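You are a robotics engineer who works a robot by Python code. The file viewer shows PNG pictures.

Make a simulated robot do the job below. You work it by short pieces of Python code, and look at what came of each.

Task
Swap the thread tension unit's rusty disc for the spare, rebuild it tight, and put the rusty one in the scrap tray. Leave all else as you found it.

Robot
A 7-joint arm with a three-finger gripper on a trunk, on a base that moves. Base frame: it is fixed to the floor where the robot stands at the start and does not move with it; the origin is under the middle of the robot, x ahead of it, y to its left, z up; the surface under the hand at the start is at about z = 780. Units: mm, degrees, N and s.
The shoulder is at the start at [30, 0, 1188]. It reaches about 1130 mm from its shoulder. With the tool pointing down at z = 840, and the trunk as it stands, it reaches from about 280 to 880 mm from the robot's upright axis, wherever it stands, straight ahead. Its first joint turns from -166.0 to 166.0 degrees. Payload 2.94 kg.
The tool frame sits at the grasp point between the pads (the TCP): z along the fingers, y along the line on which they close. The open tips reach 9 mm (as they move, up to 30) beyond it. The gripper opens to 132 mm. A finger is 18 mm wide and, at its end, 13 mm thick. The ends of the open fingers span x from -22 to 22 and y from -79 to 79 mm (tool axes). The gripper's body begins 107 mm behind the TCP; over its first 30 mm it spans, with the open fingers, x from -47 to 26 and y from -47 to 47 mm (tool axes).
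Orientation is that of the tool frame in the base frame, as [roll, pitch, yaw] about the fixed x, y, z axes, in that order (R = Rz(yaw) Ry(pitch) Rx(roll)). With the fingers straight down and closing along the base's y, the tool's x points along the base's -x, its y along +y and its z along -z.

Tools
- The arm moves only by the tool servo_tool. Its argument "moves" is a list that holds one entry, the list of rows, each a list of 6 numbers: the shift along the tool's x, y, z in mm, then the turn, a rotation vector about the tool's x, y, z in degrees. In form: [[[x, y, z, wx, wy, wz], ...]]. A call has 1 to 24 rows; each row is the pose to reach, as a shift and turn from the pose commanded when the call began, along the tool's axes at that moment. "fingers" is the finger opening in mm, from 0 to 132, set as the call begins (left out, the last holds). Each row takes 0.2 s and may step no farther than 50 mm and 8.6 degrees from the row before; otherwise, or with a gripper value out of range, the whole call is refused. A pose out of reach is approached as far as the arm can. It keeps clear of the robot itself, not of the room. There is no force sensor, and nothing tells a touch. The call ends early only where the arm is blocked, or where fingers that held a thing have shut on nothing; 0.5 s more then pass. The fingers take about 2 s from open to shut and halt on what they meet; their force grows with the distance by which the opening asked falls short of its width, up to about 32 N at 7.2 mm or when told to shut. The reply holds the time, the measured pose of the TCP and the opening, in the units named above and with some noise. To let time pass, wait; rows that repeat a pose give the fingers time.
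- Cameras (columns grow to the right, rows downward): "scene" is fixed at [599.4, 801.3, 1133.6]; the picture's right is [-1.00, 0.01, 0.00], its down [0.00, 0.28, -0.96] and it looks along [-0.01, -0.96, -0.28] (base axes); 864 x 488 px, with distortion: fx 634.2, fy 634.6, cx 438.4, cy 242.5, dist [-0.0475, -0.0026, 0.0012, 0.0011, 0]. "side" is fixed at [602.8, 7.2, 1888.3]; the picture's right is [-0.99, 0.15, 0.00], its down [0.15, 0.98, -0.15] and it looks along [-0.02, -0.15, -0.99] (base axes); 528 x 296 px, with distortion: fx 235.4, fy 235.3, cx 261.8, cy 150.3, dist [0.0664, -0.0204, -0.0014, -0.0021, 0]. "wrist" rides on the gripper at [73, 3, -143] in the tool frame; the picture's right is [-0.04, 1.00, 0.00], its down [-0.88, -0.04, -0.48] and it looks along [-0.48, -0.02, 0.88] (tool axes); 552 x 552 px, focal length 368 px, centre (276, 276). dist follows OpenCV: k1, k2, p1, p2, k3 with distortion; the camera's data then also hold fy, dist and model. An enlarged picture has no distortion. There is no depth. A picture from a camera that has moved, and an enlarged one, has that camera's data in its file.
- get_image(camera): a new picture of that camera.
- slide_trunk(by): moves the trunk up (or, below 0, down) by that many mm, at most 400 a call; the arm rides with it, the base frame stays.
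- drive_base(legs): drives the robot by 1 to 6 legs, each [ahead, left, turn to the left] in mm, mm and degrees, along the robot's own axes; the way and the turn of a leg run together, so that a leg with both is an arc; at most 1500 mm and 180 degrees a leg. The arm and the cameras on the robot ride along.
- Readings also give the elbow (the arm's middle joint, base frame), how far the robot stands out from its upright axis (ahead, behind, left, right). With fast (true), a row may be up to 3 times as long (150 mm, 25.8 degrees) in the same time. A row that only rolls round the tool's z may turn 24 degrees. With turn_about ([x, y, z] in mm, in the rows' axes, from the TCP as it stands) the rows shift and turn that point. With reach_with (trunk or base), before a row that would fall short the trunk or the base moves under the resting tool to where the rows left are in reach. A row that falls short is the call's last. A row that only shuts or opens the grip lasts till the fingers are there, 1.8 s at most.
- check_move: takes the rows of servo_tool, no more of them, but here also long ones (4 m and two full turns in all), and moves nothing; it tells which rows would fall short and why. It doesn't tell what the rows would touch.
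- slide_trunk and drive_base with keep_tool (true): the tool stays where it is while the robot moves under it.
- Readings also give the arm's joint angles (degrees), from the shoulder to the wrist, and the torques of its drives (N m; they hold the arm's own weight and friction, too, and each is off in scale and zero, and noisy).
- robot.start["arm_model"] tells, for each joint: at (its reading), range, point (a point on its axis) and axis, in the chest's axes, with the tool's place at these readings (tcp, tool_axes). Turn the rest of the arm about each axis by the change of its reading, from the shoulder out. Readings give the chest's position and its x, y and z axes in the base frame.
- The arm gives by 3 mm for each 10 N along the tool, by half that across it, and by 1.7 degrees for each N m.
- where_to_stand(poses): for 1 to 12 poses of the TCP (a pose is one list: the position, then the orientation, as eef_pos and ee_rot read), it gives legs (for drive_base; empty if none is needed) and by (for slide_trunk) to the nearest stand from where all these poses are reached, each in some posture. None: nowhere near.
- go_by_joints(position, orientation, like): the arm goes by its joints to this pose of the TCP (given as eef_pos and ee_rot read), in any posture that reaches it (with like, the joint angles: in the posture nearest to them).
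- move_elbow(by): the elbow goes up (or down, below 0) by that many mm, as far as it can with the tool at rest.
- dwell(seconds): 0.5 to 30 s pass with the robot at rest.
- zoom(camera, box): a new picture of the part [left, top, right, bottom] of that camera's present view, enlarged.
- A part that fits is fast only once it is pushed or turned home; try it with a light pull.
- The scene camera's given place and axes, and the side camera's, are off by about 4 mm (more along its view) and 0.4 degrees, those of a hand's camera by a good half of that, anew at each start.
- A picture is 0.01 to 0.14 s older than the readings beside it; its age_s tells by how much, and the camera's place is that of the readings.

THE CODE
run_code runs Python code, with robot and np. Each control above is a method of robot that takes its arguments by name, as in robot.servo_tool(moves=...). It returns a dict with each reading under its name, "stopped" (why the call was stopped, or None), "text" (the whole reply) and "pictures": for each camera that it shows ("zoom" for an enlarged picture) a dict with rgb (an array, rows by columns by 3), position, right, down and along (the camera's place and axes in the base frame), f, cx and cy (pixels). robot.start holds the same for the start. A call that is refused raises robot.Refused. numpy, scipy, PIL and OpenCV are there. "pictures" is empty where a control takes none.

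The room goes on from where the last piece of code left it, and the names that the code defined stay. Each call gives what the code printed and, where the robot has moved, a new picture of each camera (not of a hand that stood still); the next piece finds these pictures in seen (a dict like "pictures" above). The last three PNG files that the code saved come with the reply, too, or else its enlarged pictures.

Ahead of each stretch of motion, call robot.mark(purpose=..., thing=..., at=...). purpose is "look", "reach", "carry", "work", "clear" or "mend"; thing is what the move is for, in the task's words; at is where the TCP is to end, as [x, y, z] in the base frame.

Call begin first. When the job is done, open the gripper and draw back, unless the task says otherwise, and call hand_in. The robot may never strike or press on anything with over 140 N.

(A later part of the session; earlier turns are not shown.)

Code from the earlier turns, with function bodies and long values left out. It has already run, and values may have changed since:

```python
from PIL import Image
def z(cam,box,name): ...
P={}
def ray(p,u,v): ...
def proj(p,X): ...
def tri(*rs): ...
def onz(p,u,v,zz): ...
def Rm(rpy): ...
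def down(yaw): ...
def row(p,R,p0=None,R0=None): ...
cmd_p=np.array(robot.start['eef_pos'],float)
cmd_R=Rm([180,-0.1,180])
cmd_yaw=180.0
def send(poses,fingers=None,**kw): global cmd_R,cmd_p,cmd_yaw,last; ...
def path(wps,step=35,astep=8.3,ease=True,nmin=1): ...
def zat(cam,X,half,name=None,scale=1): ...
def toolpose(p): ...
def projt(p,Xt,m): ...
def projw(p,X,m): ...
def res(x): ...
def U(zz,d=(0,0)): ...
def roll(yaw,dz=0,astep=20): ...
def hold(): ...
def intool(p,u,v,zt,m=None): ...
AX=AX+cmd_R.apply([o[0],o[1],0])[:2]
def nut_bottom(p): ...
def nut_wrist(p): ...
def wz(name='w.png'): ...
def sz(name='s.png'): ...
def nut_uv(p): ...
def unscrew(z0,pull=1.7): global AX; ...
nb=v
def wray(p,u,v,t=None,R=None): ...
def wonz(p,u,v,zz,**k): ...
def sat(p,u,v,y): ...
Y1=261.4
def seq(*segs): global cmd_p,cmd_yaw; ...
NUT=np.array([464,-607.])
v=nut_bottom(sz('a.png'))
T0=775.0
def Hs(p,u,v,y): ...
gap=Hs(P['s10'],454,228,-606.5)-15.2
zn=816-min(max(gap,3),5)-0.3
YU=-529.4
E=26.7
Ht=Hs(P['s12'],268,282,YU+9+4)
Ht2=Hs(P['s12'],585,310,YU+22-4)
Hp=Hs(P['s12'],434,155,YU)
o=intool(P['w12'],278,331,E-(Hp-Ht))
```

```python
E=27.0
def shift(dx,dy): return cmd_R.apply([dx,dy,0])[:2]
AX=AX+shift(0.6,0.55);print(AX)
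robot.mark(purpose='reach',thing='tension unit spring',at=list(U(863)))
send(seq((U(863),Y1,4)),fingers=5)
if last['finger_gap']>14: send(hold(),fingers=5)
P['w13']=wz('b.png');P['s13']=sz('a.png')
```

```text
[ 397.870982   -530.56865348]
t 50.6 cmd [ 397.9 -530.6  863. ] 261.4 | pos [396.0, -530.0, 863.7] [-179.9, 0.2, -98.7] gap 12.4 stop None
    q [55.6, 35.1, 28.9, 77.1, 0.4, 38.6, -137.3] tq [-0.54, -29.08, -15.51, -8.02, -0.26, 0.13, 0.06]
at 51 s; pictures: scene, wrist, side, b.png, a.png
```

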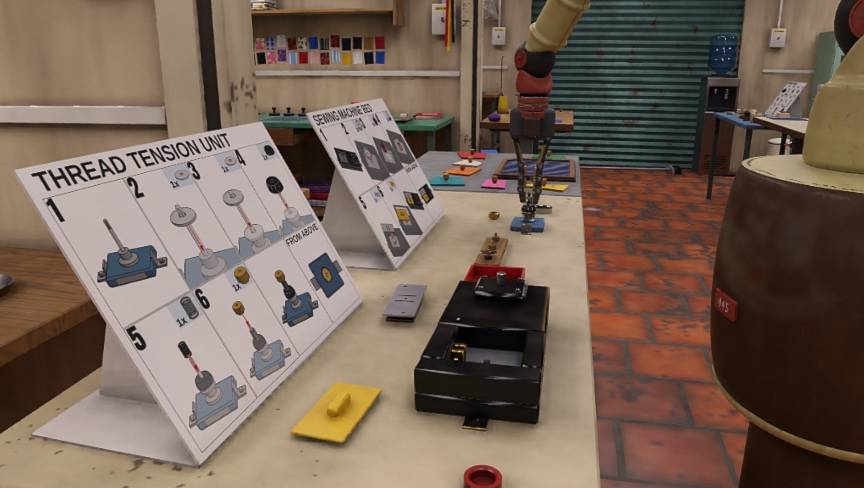

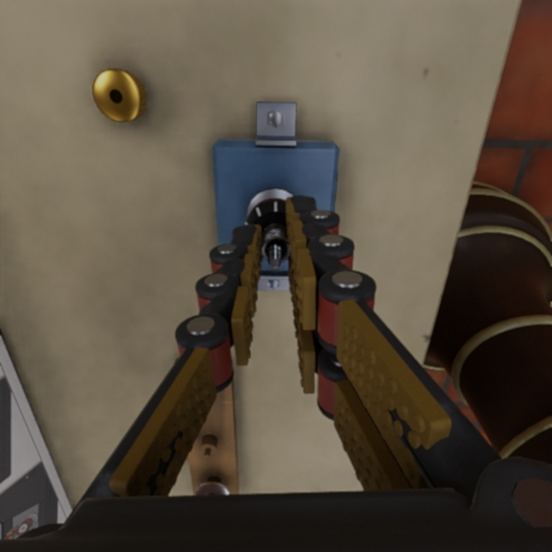

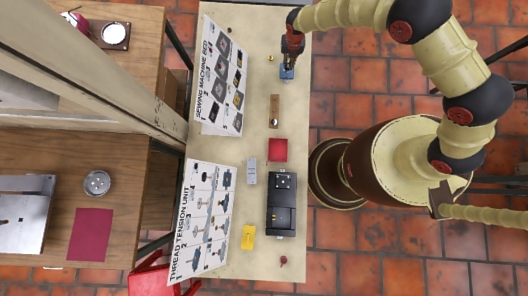

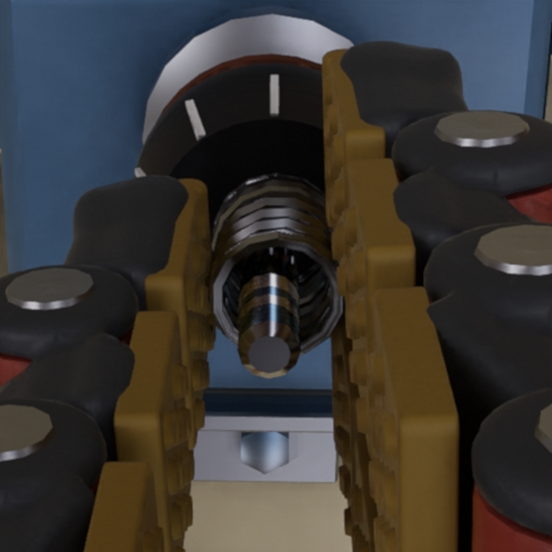

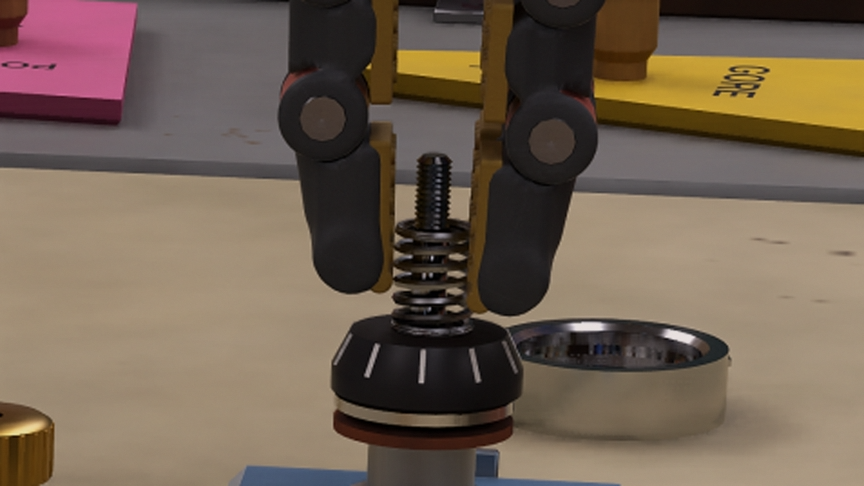

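```python
SPR=np.array([486,-552.])
def over(a,b,ztop,zend,Y=Y1,slow=9):
    """from above a (clear at ztop) across to b and down to zend"""
    a=np.array(a,float);b=np.array(b,float);d=b-a
    return [(np.r_[a+0.15*d,ztop+5],Y,18),(np.r_[a+0.55*d,ztop+2],Y,25),(np.r_[a+0.9*d,ztop-14],Y,25),(np.r_[b,ztop-36],Y,25),(np.r_[b,zend+slow],Y,20),(np.r_[b,zend],Y,4.5)]
robot.mark(purpose='carry',thing='tension unit spring',at=[486,-552,815])
send(seq((U(868),Y1,3),(U(901),Y1,9),*over(AX,SPR,901,818)))
P['s14']=zat('scene',np.r_[SPR,790],30,'a.png');P['w14']=wz('b.png')
```

```text
t 54.3 cmd [ 486. -552.  818.] 261.4 | pos [483.8, -552.1, 818.9] [-179.9, 0.2, -98.7] gap 12.4 stop None
    q [50.7, 48.5, 24.5, 63.4, 0.3, 43.4, -132.4] tq [-0.33, -33.46, -16.64, -8.75, -0.21, -0.05, 0.09]
at 54 s; pictures: scene, wrist, side, a.png, b.png
```

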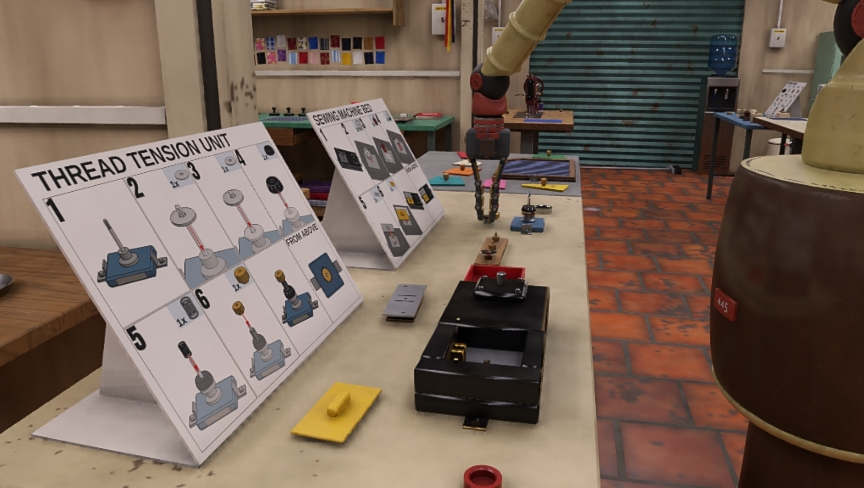

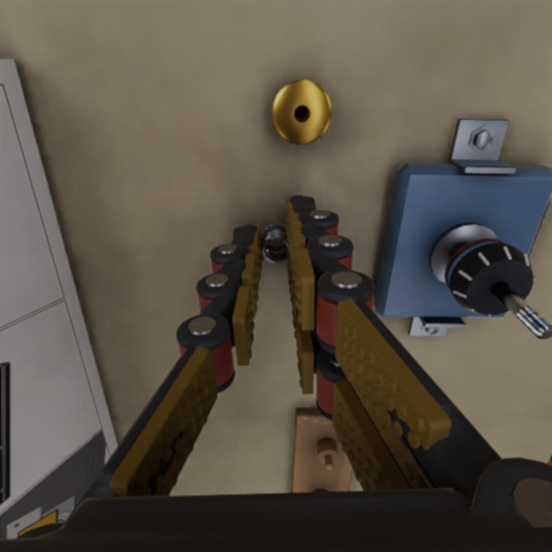

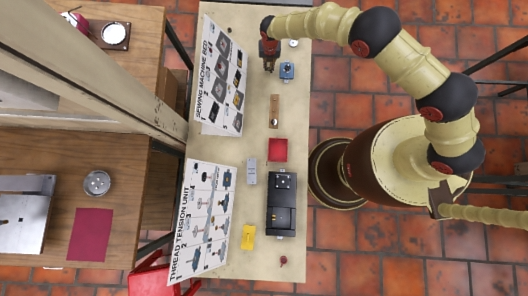

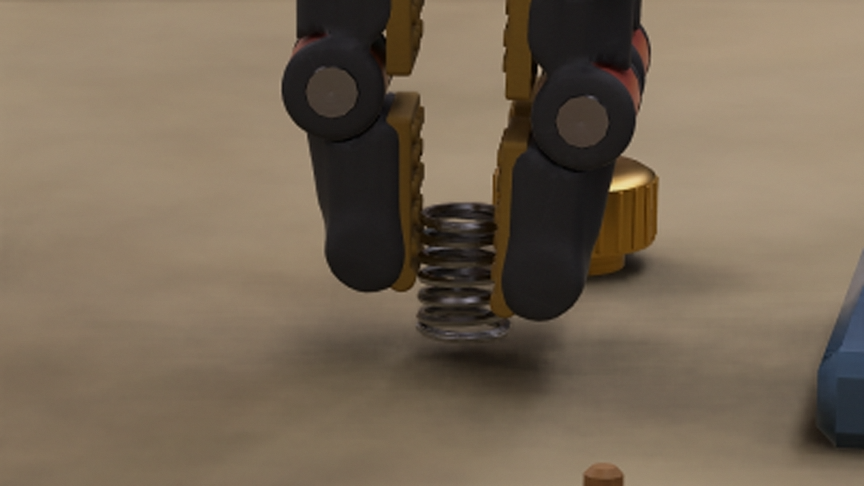

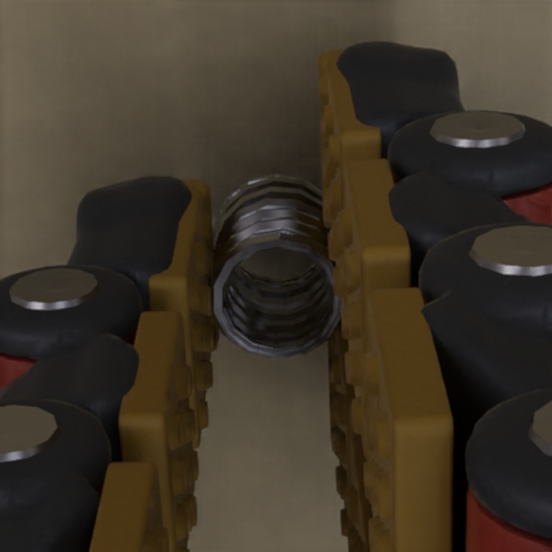

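```python
gap=Hs(P['s14'],464,342,-551.5+7);print('gap',gap)
zs=818-min(max(gap,2),3.5)-0.3
robot.mark(purpose='carry',thing='tension unit spring',at=[486,-552,zs])
send(seq((np.r_[SPR,zs],Y1,2.0)))
robot.mark(purpose='clear',thing='tension unit spring',at=[486,-552,860])
send(hold(),fingers=44)
P['w15']=wz('x.png')
def back(a,b,ztop,zend,Y=Y1):
    a=np.array(a,float);b=np.array(b,float);d=b-a
    return [(np.r_[a,cmd_p[2]+9],Y,10),(np.r_[a,ztop-36],Y,25),(np.r_[a+0.1*d,ztop-14],Y,30),(np.r_[a+0.45*d,ztop+2],Y,35),(np.r_[a+0.85*d,ztop+4],Y,35),(np.r_[b,ztop-3],Y,20),(np.r_[b,zend+6],Y,13),(np.r_[b,zend],Y,6)]
AX=AX+shift(0,-0.25)
robot.mark(purpose='reach',thing='tension unit dial',at=list(U(847)))
send(seq(*back(SPR,AX,900,849.5)))
def sz2(name='s.png'):
    p=robot.zoom(camera='scene',box=[519,199,539,215])['pictures']['zoom']
    Image.fromarray(p['rgb']).resize((1728,972),Image.BICUBIC).crop((264,0,1464,972)).save(name);return p
P['w16']=wz('b.png');P['s16']=sz2('a.png')
```

```text
gap 2.84
t 55.0 cmd [ 486.  -552.   814.9] 261.4 | pos [484.2, -552.1, 817.9] [-179.9, 0.2, -98.7] gap 12.4 stop None
    q [50.7, 48.7, 24.5, 63.3, 0.3, 43.2, -132.4] tq [0.22, -32.19, -16.5, -9.09, -0.1, -0.05, 0.09]
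t 56.1 cmd [ 486.  -552.   814.9] 261.4 | pos [484.2, -552.1, 817.7] [180.0, 0.1, -98.6] gap 43.8 stop None
    q [50.7, 48.8, 24.5, 63.2, 0.3, 43.3, -132.3] tq [-0.28, -32.6, -16.66, -9.26, -0.15, -0.07, 0.03]
t 59.4 cmd [ 398.1 -530.6  849.5] 261.4 | pos [395.7, -530.0, 850.6] [180.0, 0.1, -98.6] gap 43.8 stop None
    q [55.5, 36.1, 29.7, 76.3, 0.3, 37.9, -137.2] tq [-0.21, -29.59, -15.17, -7.74, -0.14, -0.1, 0.05]
at 59 s; pictures: scene, wrist, side, x.png, b.png, a.png
```

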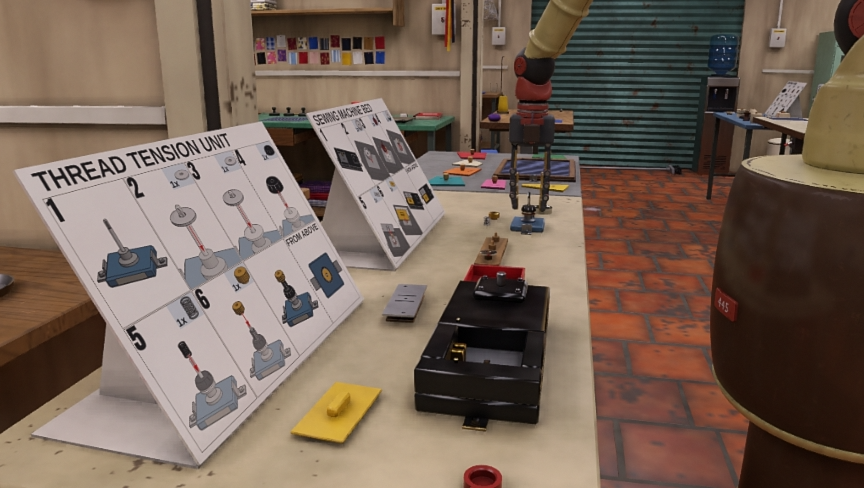

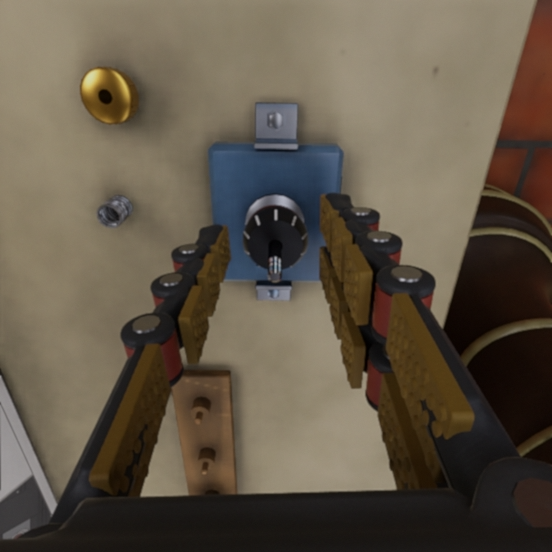

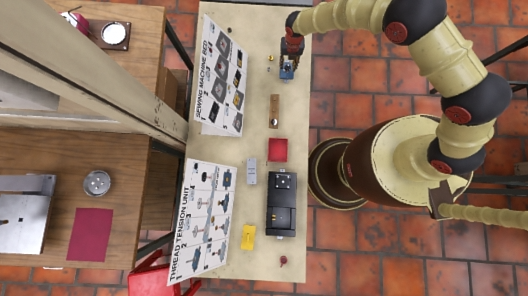

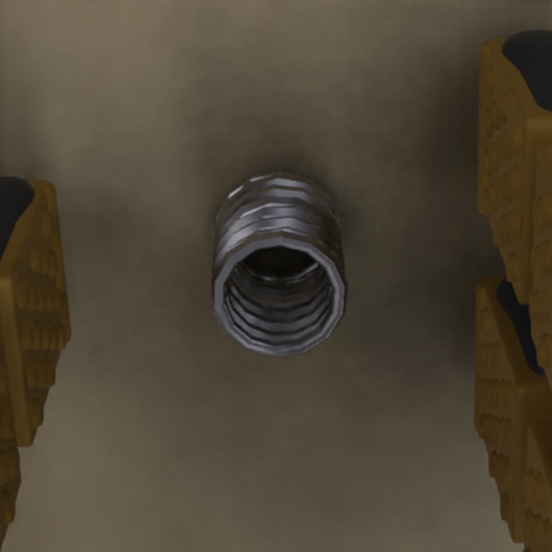

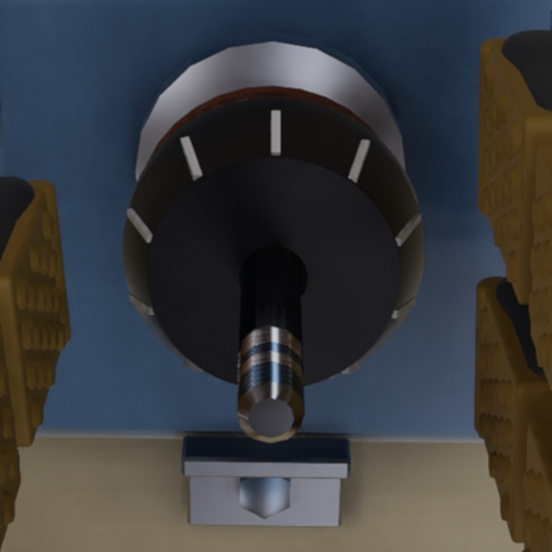

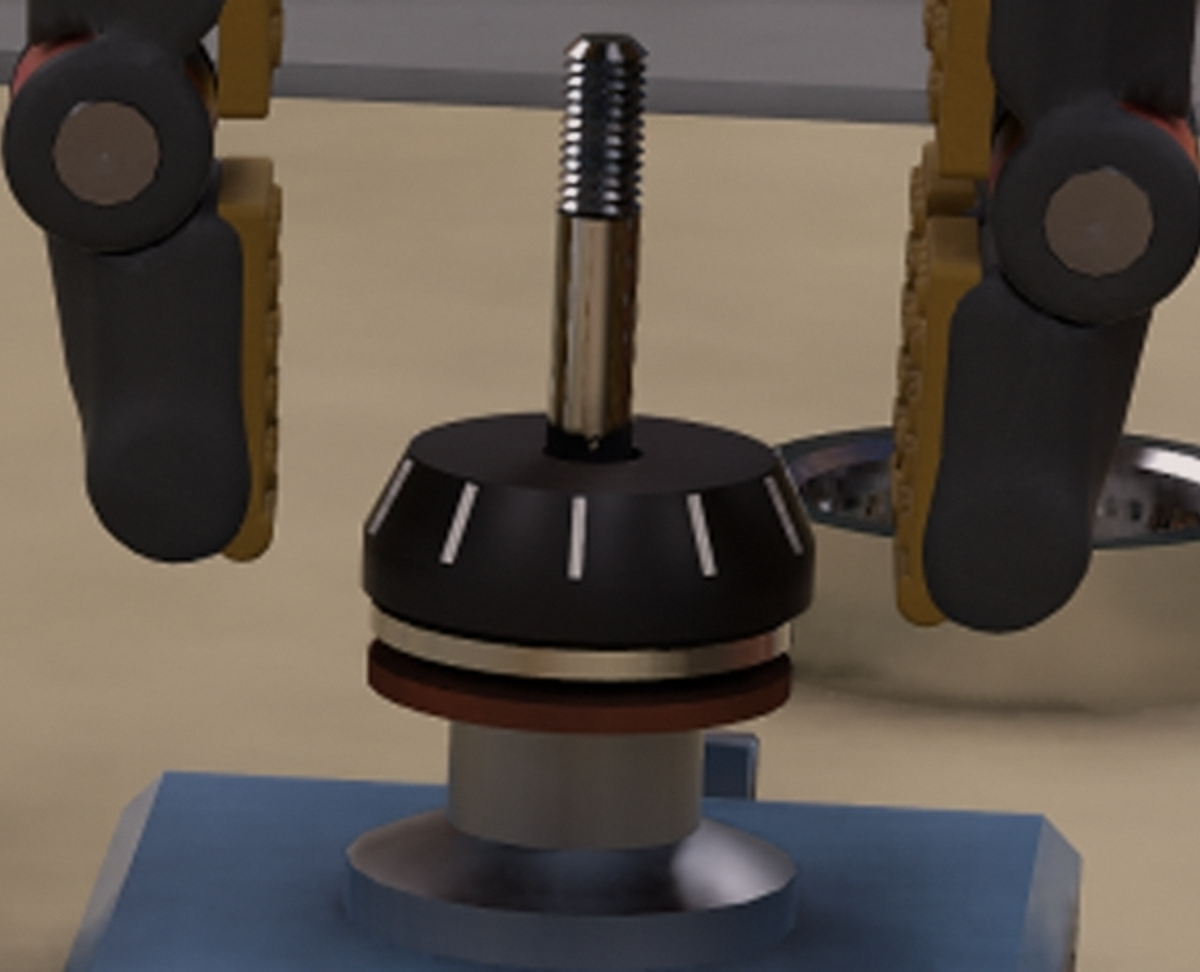

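```python
def H2(p,u,v,y): return Hs(p,(u+264)/2,v/2,y)
def tipsH(p,l,r,y0=YU,g=44):
    return H2(p,*l,y0+8.5-0.15*(g/2+1.5)),H2(p,*r,y0+21.3+0.15*(g/2+1.5))
print(tipsH(P['s16'],(243,560),(922,626)))
for n,u,v,rr in(('post',606,37,0),('dial top',592,452,0),('dial topfront',585,492,13),('dial cyl top',580,602,16),('dial bottom',580,645,16),('disc top',580,652,15),('disc bot',580,681,15),('rust top',580,701,15),('rust bot',580,733,15)): print(n,H2(P['s16'],u,v,YU+rr))
Ht=np.mean(tipsH(P['s16'],(243,560),(922,626)))
print('post',intool(P['w16'],270.5,418,E-(77.5-Ht)),'dial',intool(P['w16'],273.5,272,E-(47.5-Ht)))
```

```text
(np.float64(40.59), np.float64(40.49))
post 77.54
dial top 47.29
dial topfront 47.42
dial cyl top 40.14
dial bottom 37.0
disc top 36.25
disc bot 34.13
rust top 32.67
rust bot 30.33
post [-0.77 -0.03 -9.96] dial [ 0.06  0.33 20.04]
at 59 s; pictures: none, as the robot has not moved
```

```python
robot.mark(purpose='reach',thing='tension unit dial',at=list(U(845.9)))
send(seq((U(845.9),Y1,4)))
send(hold(),fingers=26.5)
P['w17']=wz('b.png');P['s17']=sz2('a.png')
```

```text
t 60.0 cmd [ 398.1 -530.6  845.9] 261.4 | pos [395.6, -530.1, 845.6] [180.0, 0.1, -98.6] gap 43.8 stop None
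    q [55.5, 36.4, 29.8, 76.1, 0.3, 37.6, -137.2] tq [-0.07, -29.31, -15.62, -7.92, -0.14, -0.03, 0.12]
t 60.7 cmd [ 398.1 -530.6  845.9] 261.4 | pos [395.6, -530.1, 845.8] [179.9, 0.2, -98.6] gap 31.0 stop None
    q [55.5, 36.5, 29.8, 76.0, 0.3, 37.7, -137.2] tq [-0.7, -29.51, -15.77, -8.29, -0.14, -0.09, 0.08]
at 61 s; pictures: scene, wrist, side, b.png, a.png
```

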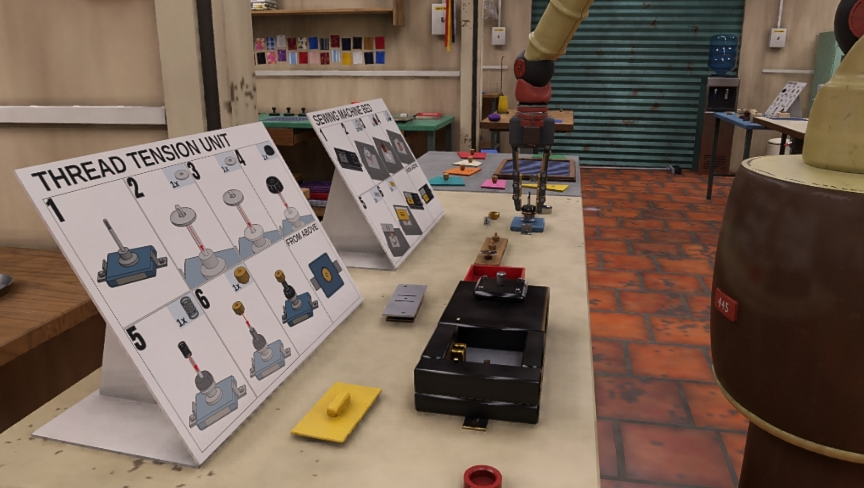

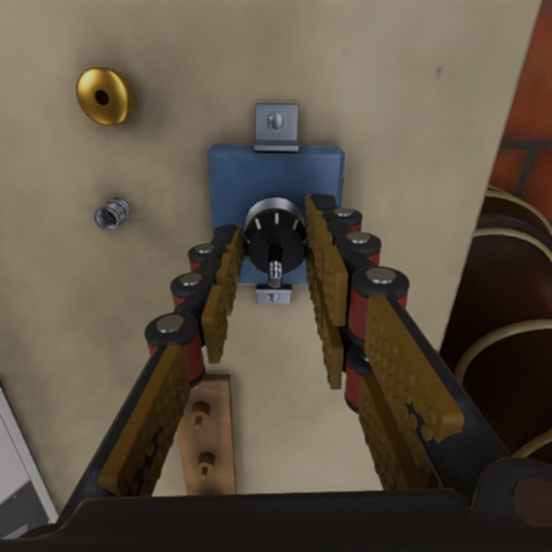

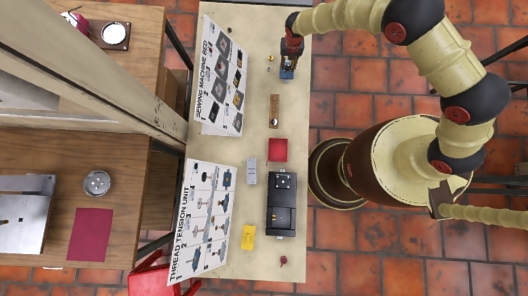

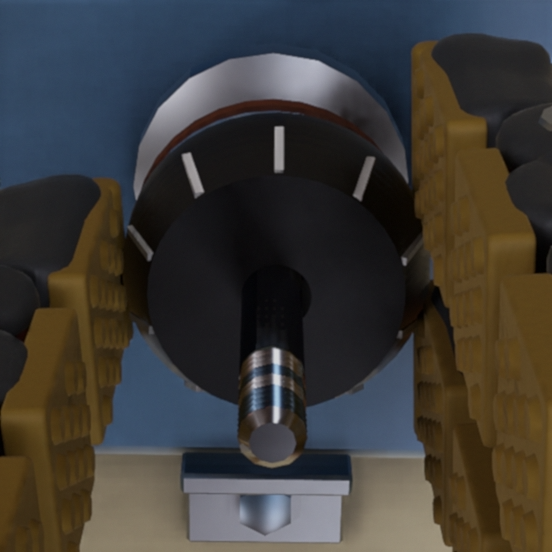

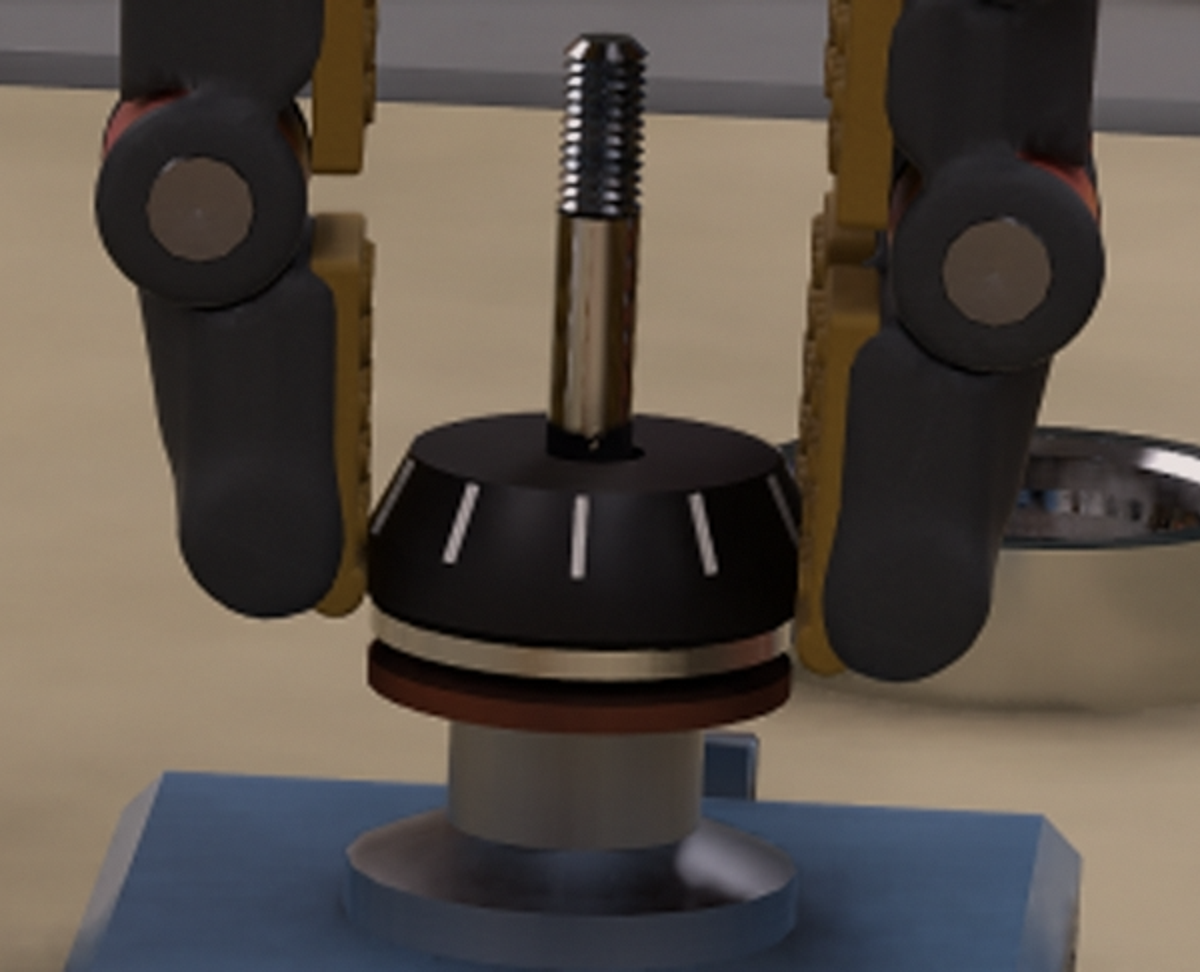

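```python
P['w17p']=z('wrist',[150,380,260,490],'c.png')
robot.mark(purpose='carry',thing='tension unit dial',at=[482,-392,828])
AX=AX+shift(0,-0.3)
send(seq((U(851),Y1,2.6),(U(866),Y1,5)))
P['w18']=wz('b.png');P['s18']=sz2('a.png')
```

```text
t 62.1 cmd [ 398.4 -530.7  866. ] 261.4 | pos [396.4, -530.7, 866.6] [180.0, -0.2, -98.5] gap 30.3 stop None
    q [55.4, 34.5, 29.4, 77.1, -0.2, 38.6, -136.7] tq [0.06, -27.98, -15.14, -7.9, -0.11, 0.05, 0.04]
at 62 s; pictures: scene, wrist, side, c.png, b.png, a.png
```

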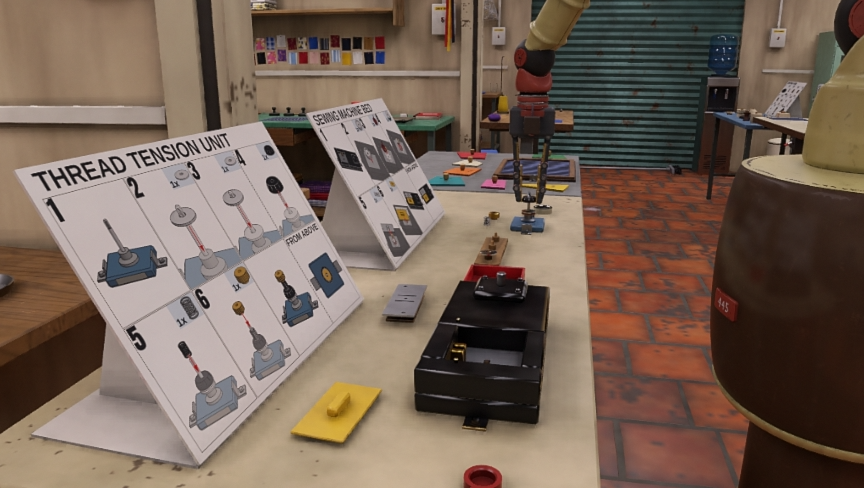

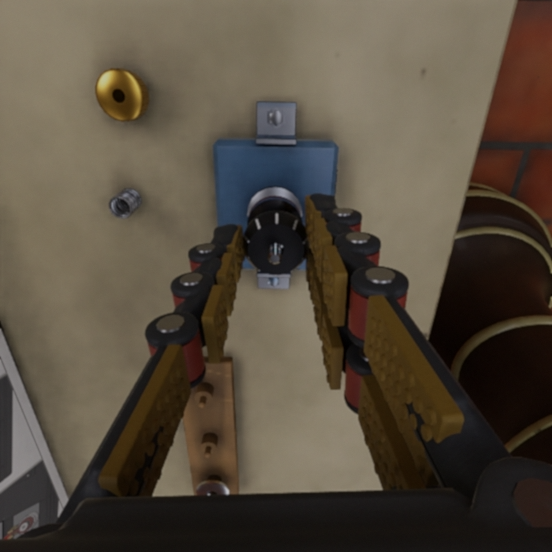

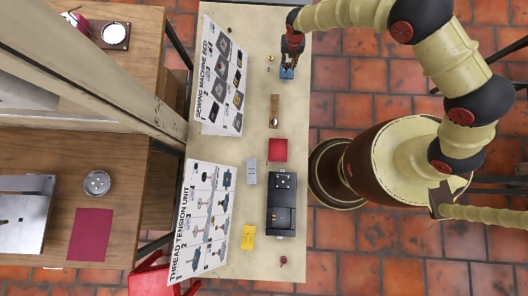

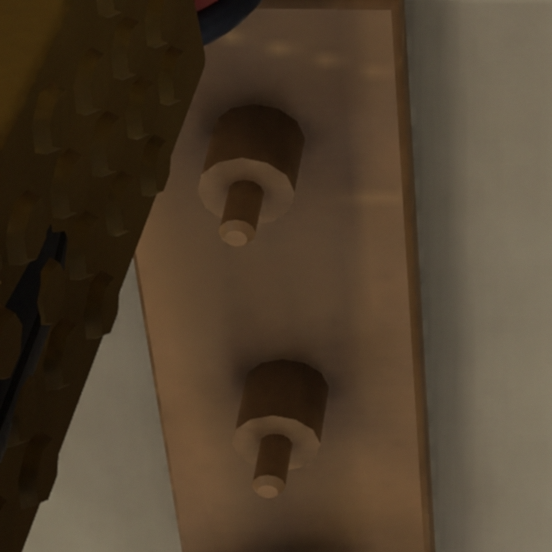

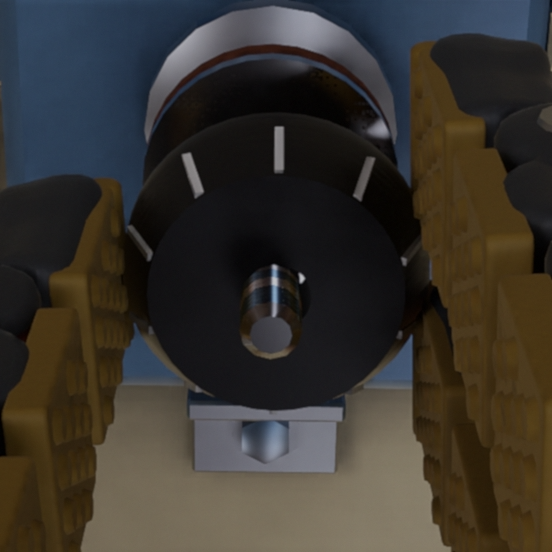

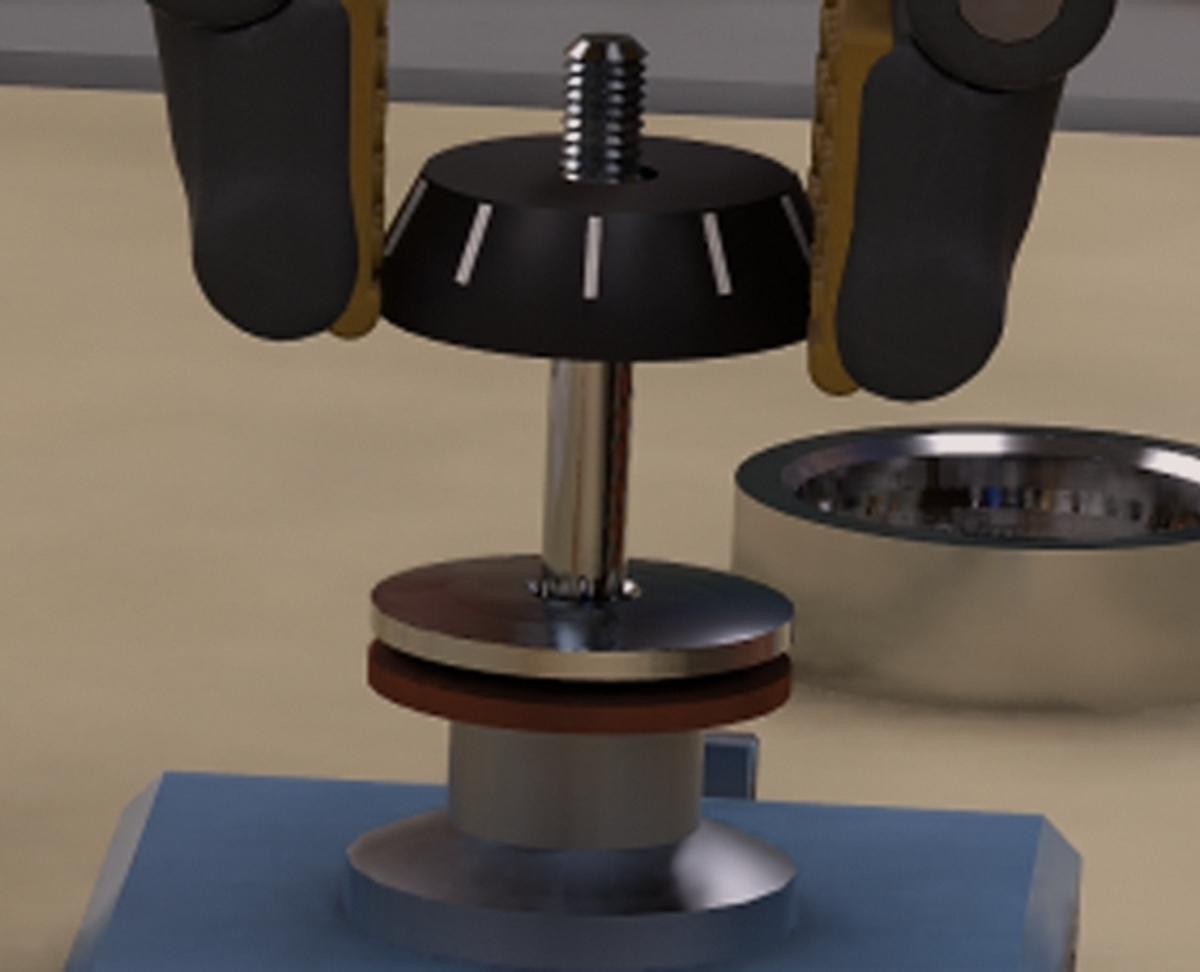

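```python
print('tips',tipsH(P['s17'],(335,617),(820,675),g=31),tipsH(P['s18'],(350,338),(835,396),g=31))
print('flange top',H2(P['s18'],572,916,YU+16),'disc centre top',H2(P['s18'],585,590,YU))
Hf=H2(P['s18'],572,916,YU+16)
for k,Ht,pt,fl in (('w12',56.6,(278,331),(278,2)),('w16',40.55,(270.5,418),(275,43)),('w17',36.8,(272,442),(275,54)),('w18',56.6,(271,334),(273,7))):
    print(k,intool(P[k],*pt,E-(77.5-Ht)),intool(P[k],*fl,E-(Hf-Ht)))
pegs=[]
for (u,v),(su,sv) in (((235,237),(440,73)),((267,490),(406,151))):
    Hh=27.5
    for i in range(4):
        o=intool(P['w17p'],u,v,E+36.8-Hh)-intool(P['w17'],272,442,E+36.8-77.5)
        d=down(Y1).apply([o[0],o[1],0])[:2]
        Hh=Hs(P['s_rack'],su,sv,YU+d[1])
    print(d,Hh,'scene dx',sat(P['s_rack'],su,sv,YU+d[1])[0]-395.06);pegs.append(d)
n0=wonz(P['w_unit0'],111,383,864.2)
for uv in((106,271),(273,294),(436,317)):print(wonz(P['w_rack'],*uv,783.8+27.5),wonz(P['w_rack'],*uv,783.8+27.5)-n0)
print(wonz(P['w2c'],138,318,783.8+27.5)-wonz(P['w2'],273,303.5,864.2))
print('shoulder',Hs(P['s_rack'],439,110,YU+pegs[0][1]),'board',Hs(P['s_rack'],439,166,YU+pegs[0][1]+7))
```

```text
tips (np.float64(36.63), np.float64(36.72)) (np.float64(57.02), np.float64(56.87))
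flange top 17.17 disc centre top 37.14
w12 [-0.02  0.73  6.1 ] [15.84  1.64 66.43]
w16 [-0.77 -0.03 -9.95] [15.38  1.2  50.38]
w17 [ -1.09   0.08 -13.7 ] [15.2   1.19 46.63]
w18 [-0.31  0.05  6.1 ] [15.25  1.   66.43]
[ 83.03560022 135.03148557] 25.43 scene dx 82.67000000000002
[ 94.91612696 191.85381555] 25.7 scene dx 94.61000000000001
[ 478.2 -395.2  811.3] [ 81.4 135.1 -52.9]
[ 489.9 -338.9  811.3] [ 93.1 191.4 -52.9]
[ 501.8 -282.5  811.3] [105.  247.8 -52.9]
[ 82.2 133.1 -52.9]
shoulder 17.69 board 7.98
at 62 s; pictures: none, as the robot has not moved
```

```python
AX=AX+shift(0,-0.3)
PEG=[AX+[82.8,135.0],AX+[94.7,192.0],AX+[106.7,249.0]]
robot.mark(purpose='carry',thing='tension unit dial',at=list(np.r_[PEG[0],826.5]))
d=PEG[0]-AX
send(seq((U(894),Y1,7),(U(900,0.08*d),Y1,20),(U(896,0.7*d),Y1,36),(U(888,0.93*d),Y1,25),(U(876,d),Y1,10)))
P['w19']=wz('b.png');P['s19']=zat('scene',np.r_[PEG[0],820],40,'a.png')
```

```text
t 65.1 cmd [ 481.5 -395.7  876. ] 261.4 | pos [479.5, -395.7, 877.5] [-179.9, 0.1, -98.5] gap 30.3 stop None
    q [41.6, 28.6, 30.8, 85.3, 0.4, 35.0, -123.3] tq [0.33, -26.53, -14.77, -7.85, -0.13, -0.04, 0.01]
at 65 s; pictures: scene, wrist, side, b.png, a.png
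```

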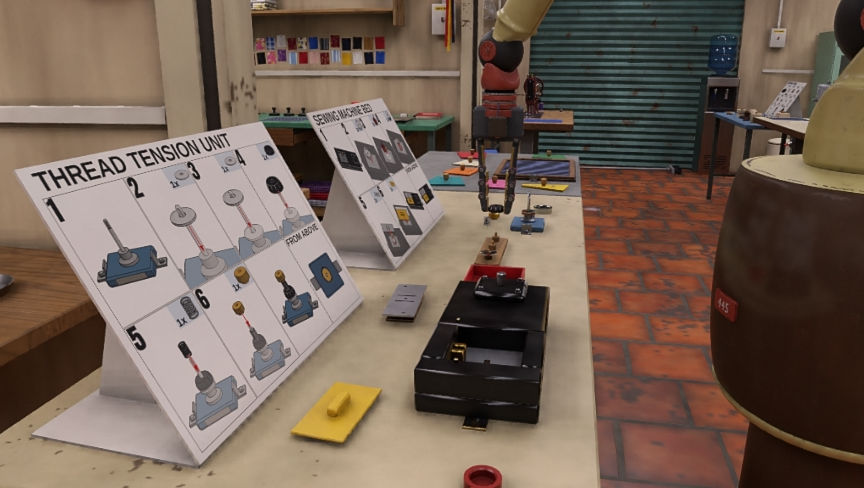

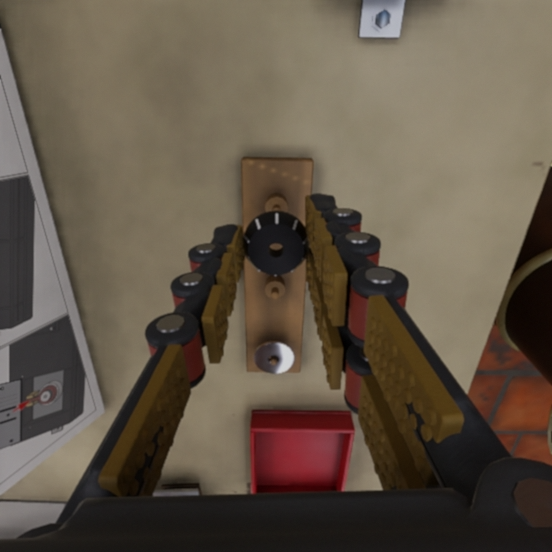

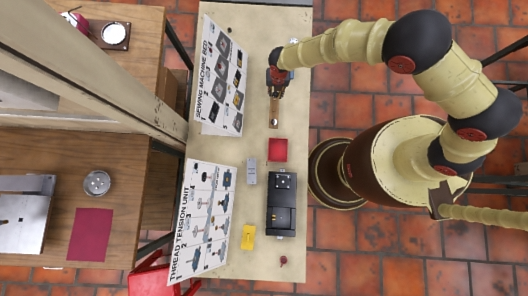

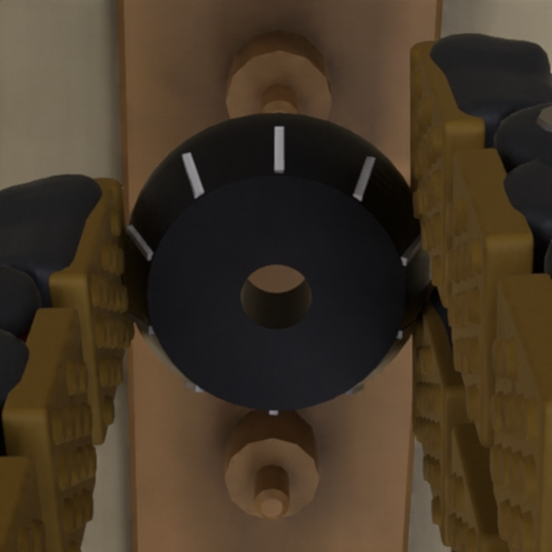

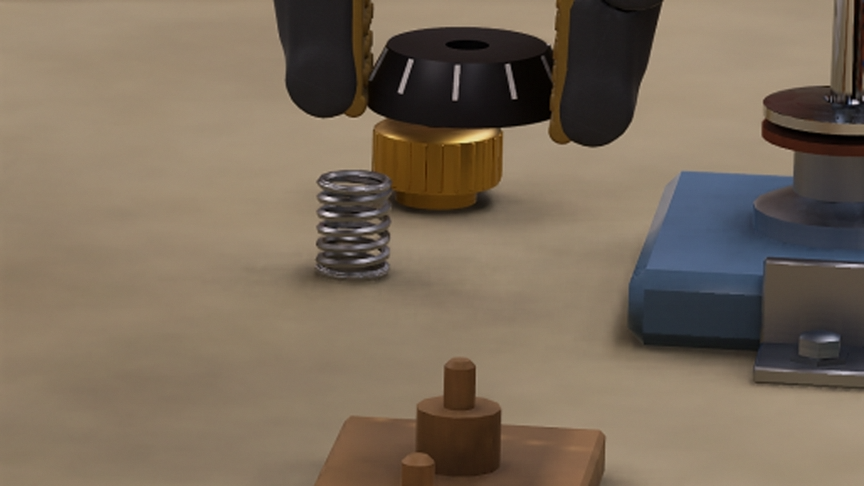

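```python
y1=YU+135
Hd=Hs(P['s19'],467.5,45,y1);Ht=Hd-10.65;print('dial top',Hd)
hole=intool(P['w19'],276,296.5,E-10.65);print('hole',hole)
print('peg1 shoulder',intool(P['w19'],279,99,E+Ht-17.7),'edge',intool(P['w19'],280,51,E+Ht-17.7),intool(P['w19'],226,99,E+Ht-17.7),intool(P['w19'],332,99,E+Ht-17.7))
print('peg2 top',intool(P['w19'],271.5,508,E+Ht-25.5),'sh',intool(P['w19'],272,479,E+Ht-17.7))
print(sat(P['s19'],467.5,45,y1),sat(P['s19'],460,360,y1))
P['w19b']=z('wrist',[225,320,365,500],'a.png')
```

```text
dial top 78.97
hole [-1.04  0.54 16.35]
peg1 shoulder [-0.13  1.19 77.62] edge [ 6.39  1.58 77.62] [ 0.16 -5.88 77.62] [-0.43  8.26 77.62]
peg2 top [-59.3   -2.28  69.82] sh [-59.01  -2.19  77.62]
[ 477.89 -394.4   853.97] [ 477.75 -394.4   800.68]
at 65 s; pictures: a.png
```

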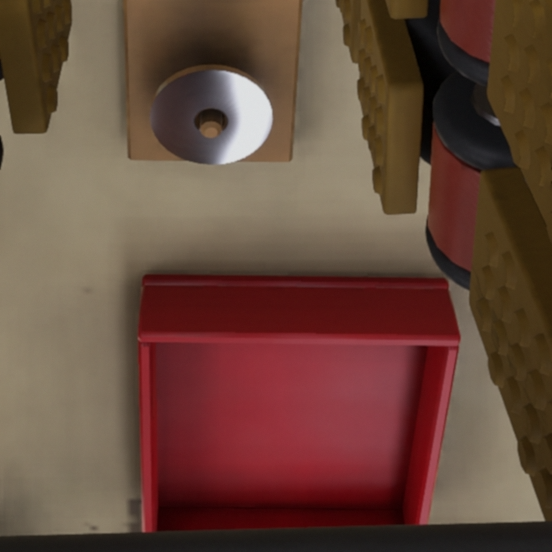

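```python
PEG[0]=PEG[0]+shift(0.4,0)
PEG[1]=PEG[0]+shift(-59.15+0.6,-2.25-1.15);PEG[2]=PEG[0]+2*(PEG[1]-PEG[0]);print(PEG)
robot.mark(purpose='carry',thing='tension unit dial',at=list(np.r_[PEG[0],825.5]))
send(seq((np.r_[PEG[0],838],Y1,13),(np.r_[PEG[0],825.5],Y1,3.2)))
P['w20']=wz('b.png');P['s20']=zat('scene',np.r_[PEG[0],803],20,'a.png')
```

```text
[array([ 481.45161079, -396.09126107]), array([ 493.56867684, -338.70799513]), array([ 505.6857429 , -281.32472919])]
t 66.8 cmd [ 481.5 -396.1  825.5] 261.4 | pos [479.3, -395.3, 826.6] [-179.9, 0.1, -98.5] gap 30.3 stop None
    q [41.5, 33.2, 32.4, 83.0, 0.5, 31.0, -123.3] tq [-0.48, -28.09, -14.75, -7.27, -0.27, -0.12, 0.12]
at 67 s; pictures: scene, wrist, side, b.png, a.png
```

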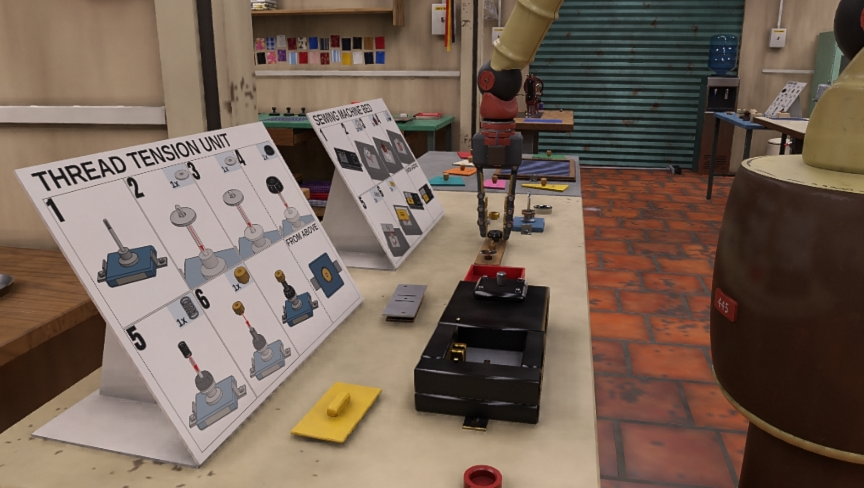

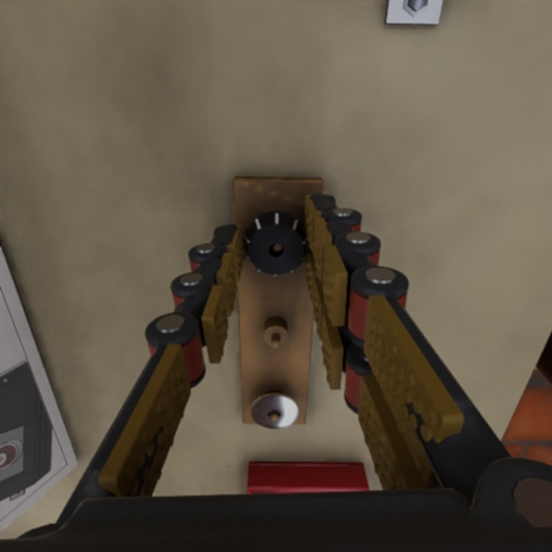

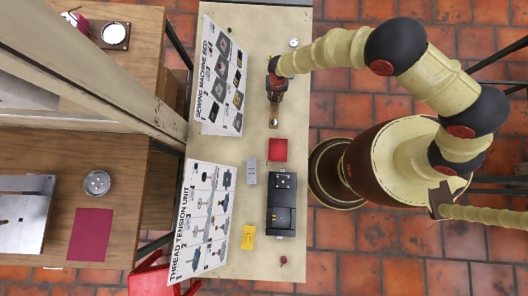

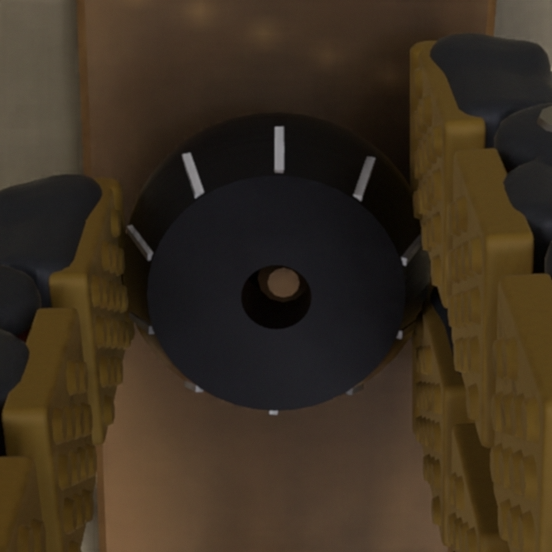

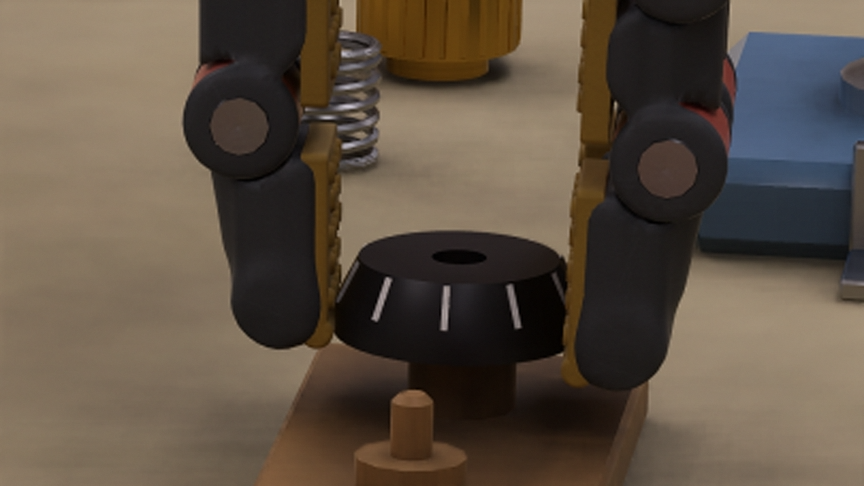

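```python
print('dial top',Hs(P['s20'],459,257,y1),'peg',intool(P['w20'],283,281,E-10.65+2.6))
robot.mark(purpose='clear',thing='tension unit dial',at=list(np.r_[PEG[0],860]))
send(hold(),fingers=42)
P['w21']=wz('x.png')
robot.mark(purpose='reach',thing='good tension disc',at=list(U(842.3)))
send(seq(*back(PEG[0],AX,900,844.5)))
P['w22']=wz('b.png');P['s22']=sz2('a.png')
```

```text
dial top 27.67 peg [-0.51  1.29 18.95]
t 67.8 cmd [ 481.5 -396.1  825.5] 261.4 | pos [479.3, -395.1, 826.8] [-179.9, 0.2, -98.5] gap 41.6 stop None
    q [41.5, 33.2, 32.4, 83.0, 0.5, 31.1, -123.3] tq [-0.25, -27.34, -14.9, -7.86, -0.27, -0.13, 0.05]
t 71.3 cmd [ 398.7 -530.7  844.5] 261.4 | pos [396.1, -530.0, 845.9] [-179.9, 0.2, -98.5] gap 41.6 stop None
    q [55.5, 36.9, 29.0, 76.6, 0.4, 37.3, -137.2] tq [0.05, -29.56, -14.7, -7.73, -0.15, -0.12, 0.01]
at 71 s; pictures: scene, wrist, side, x.png, b.png, a.png
```

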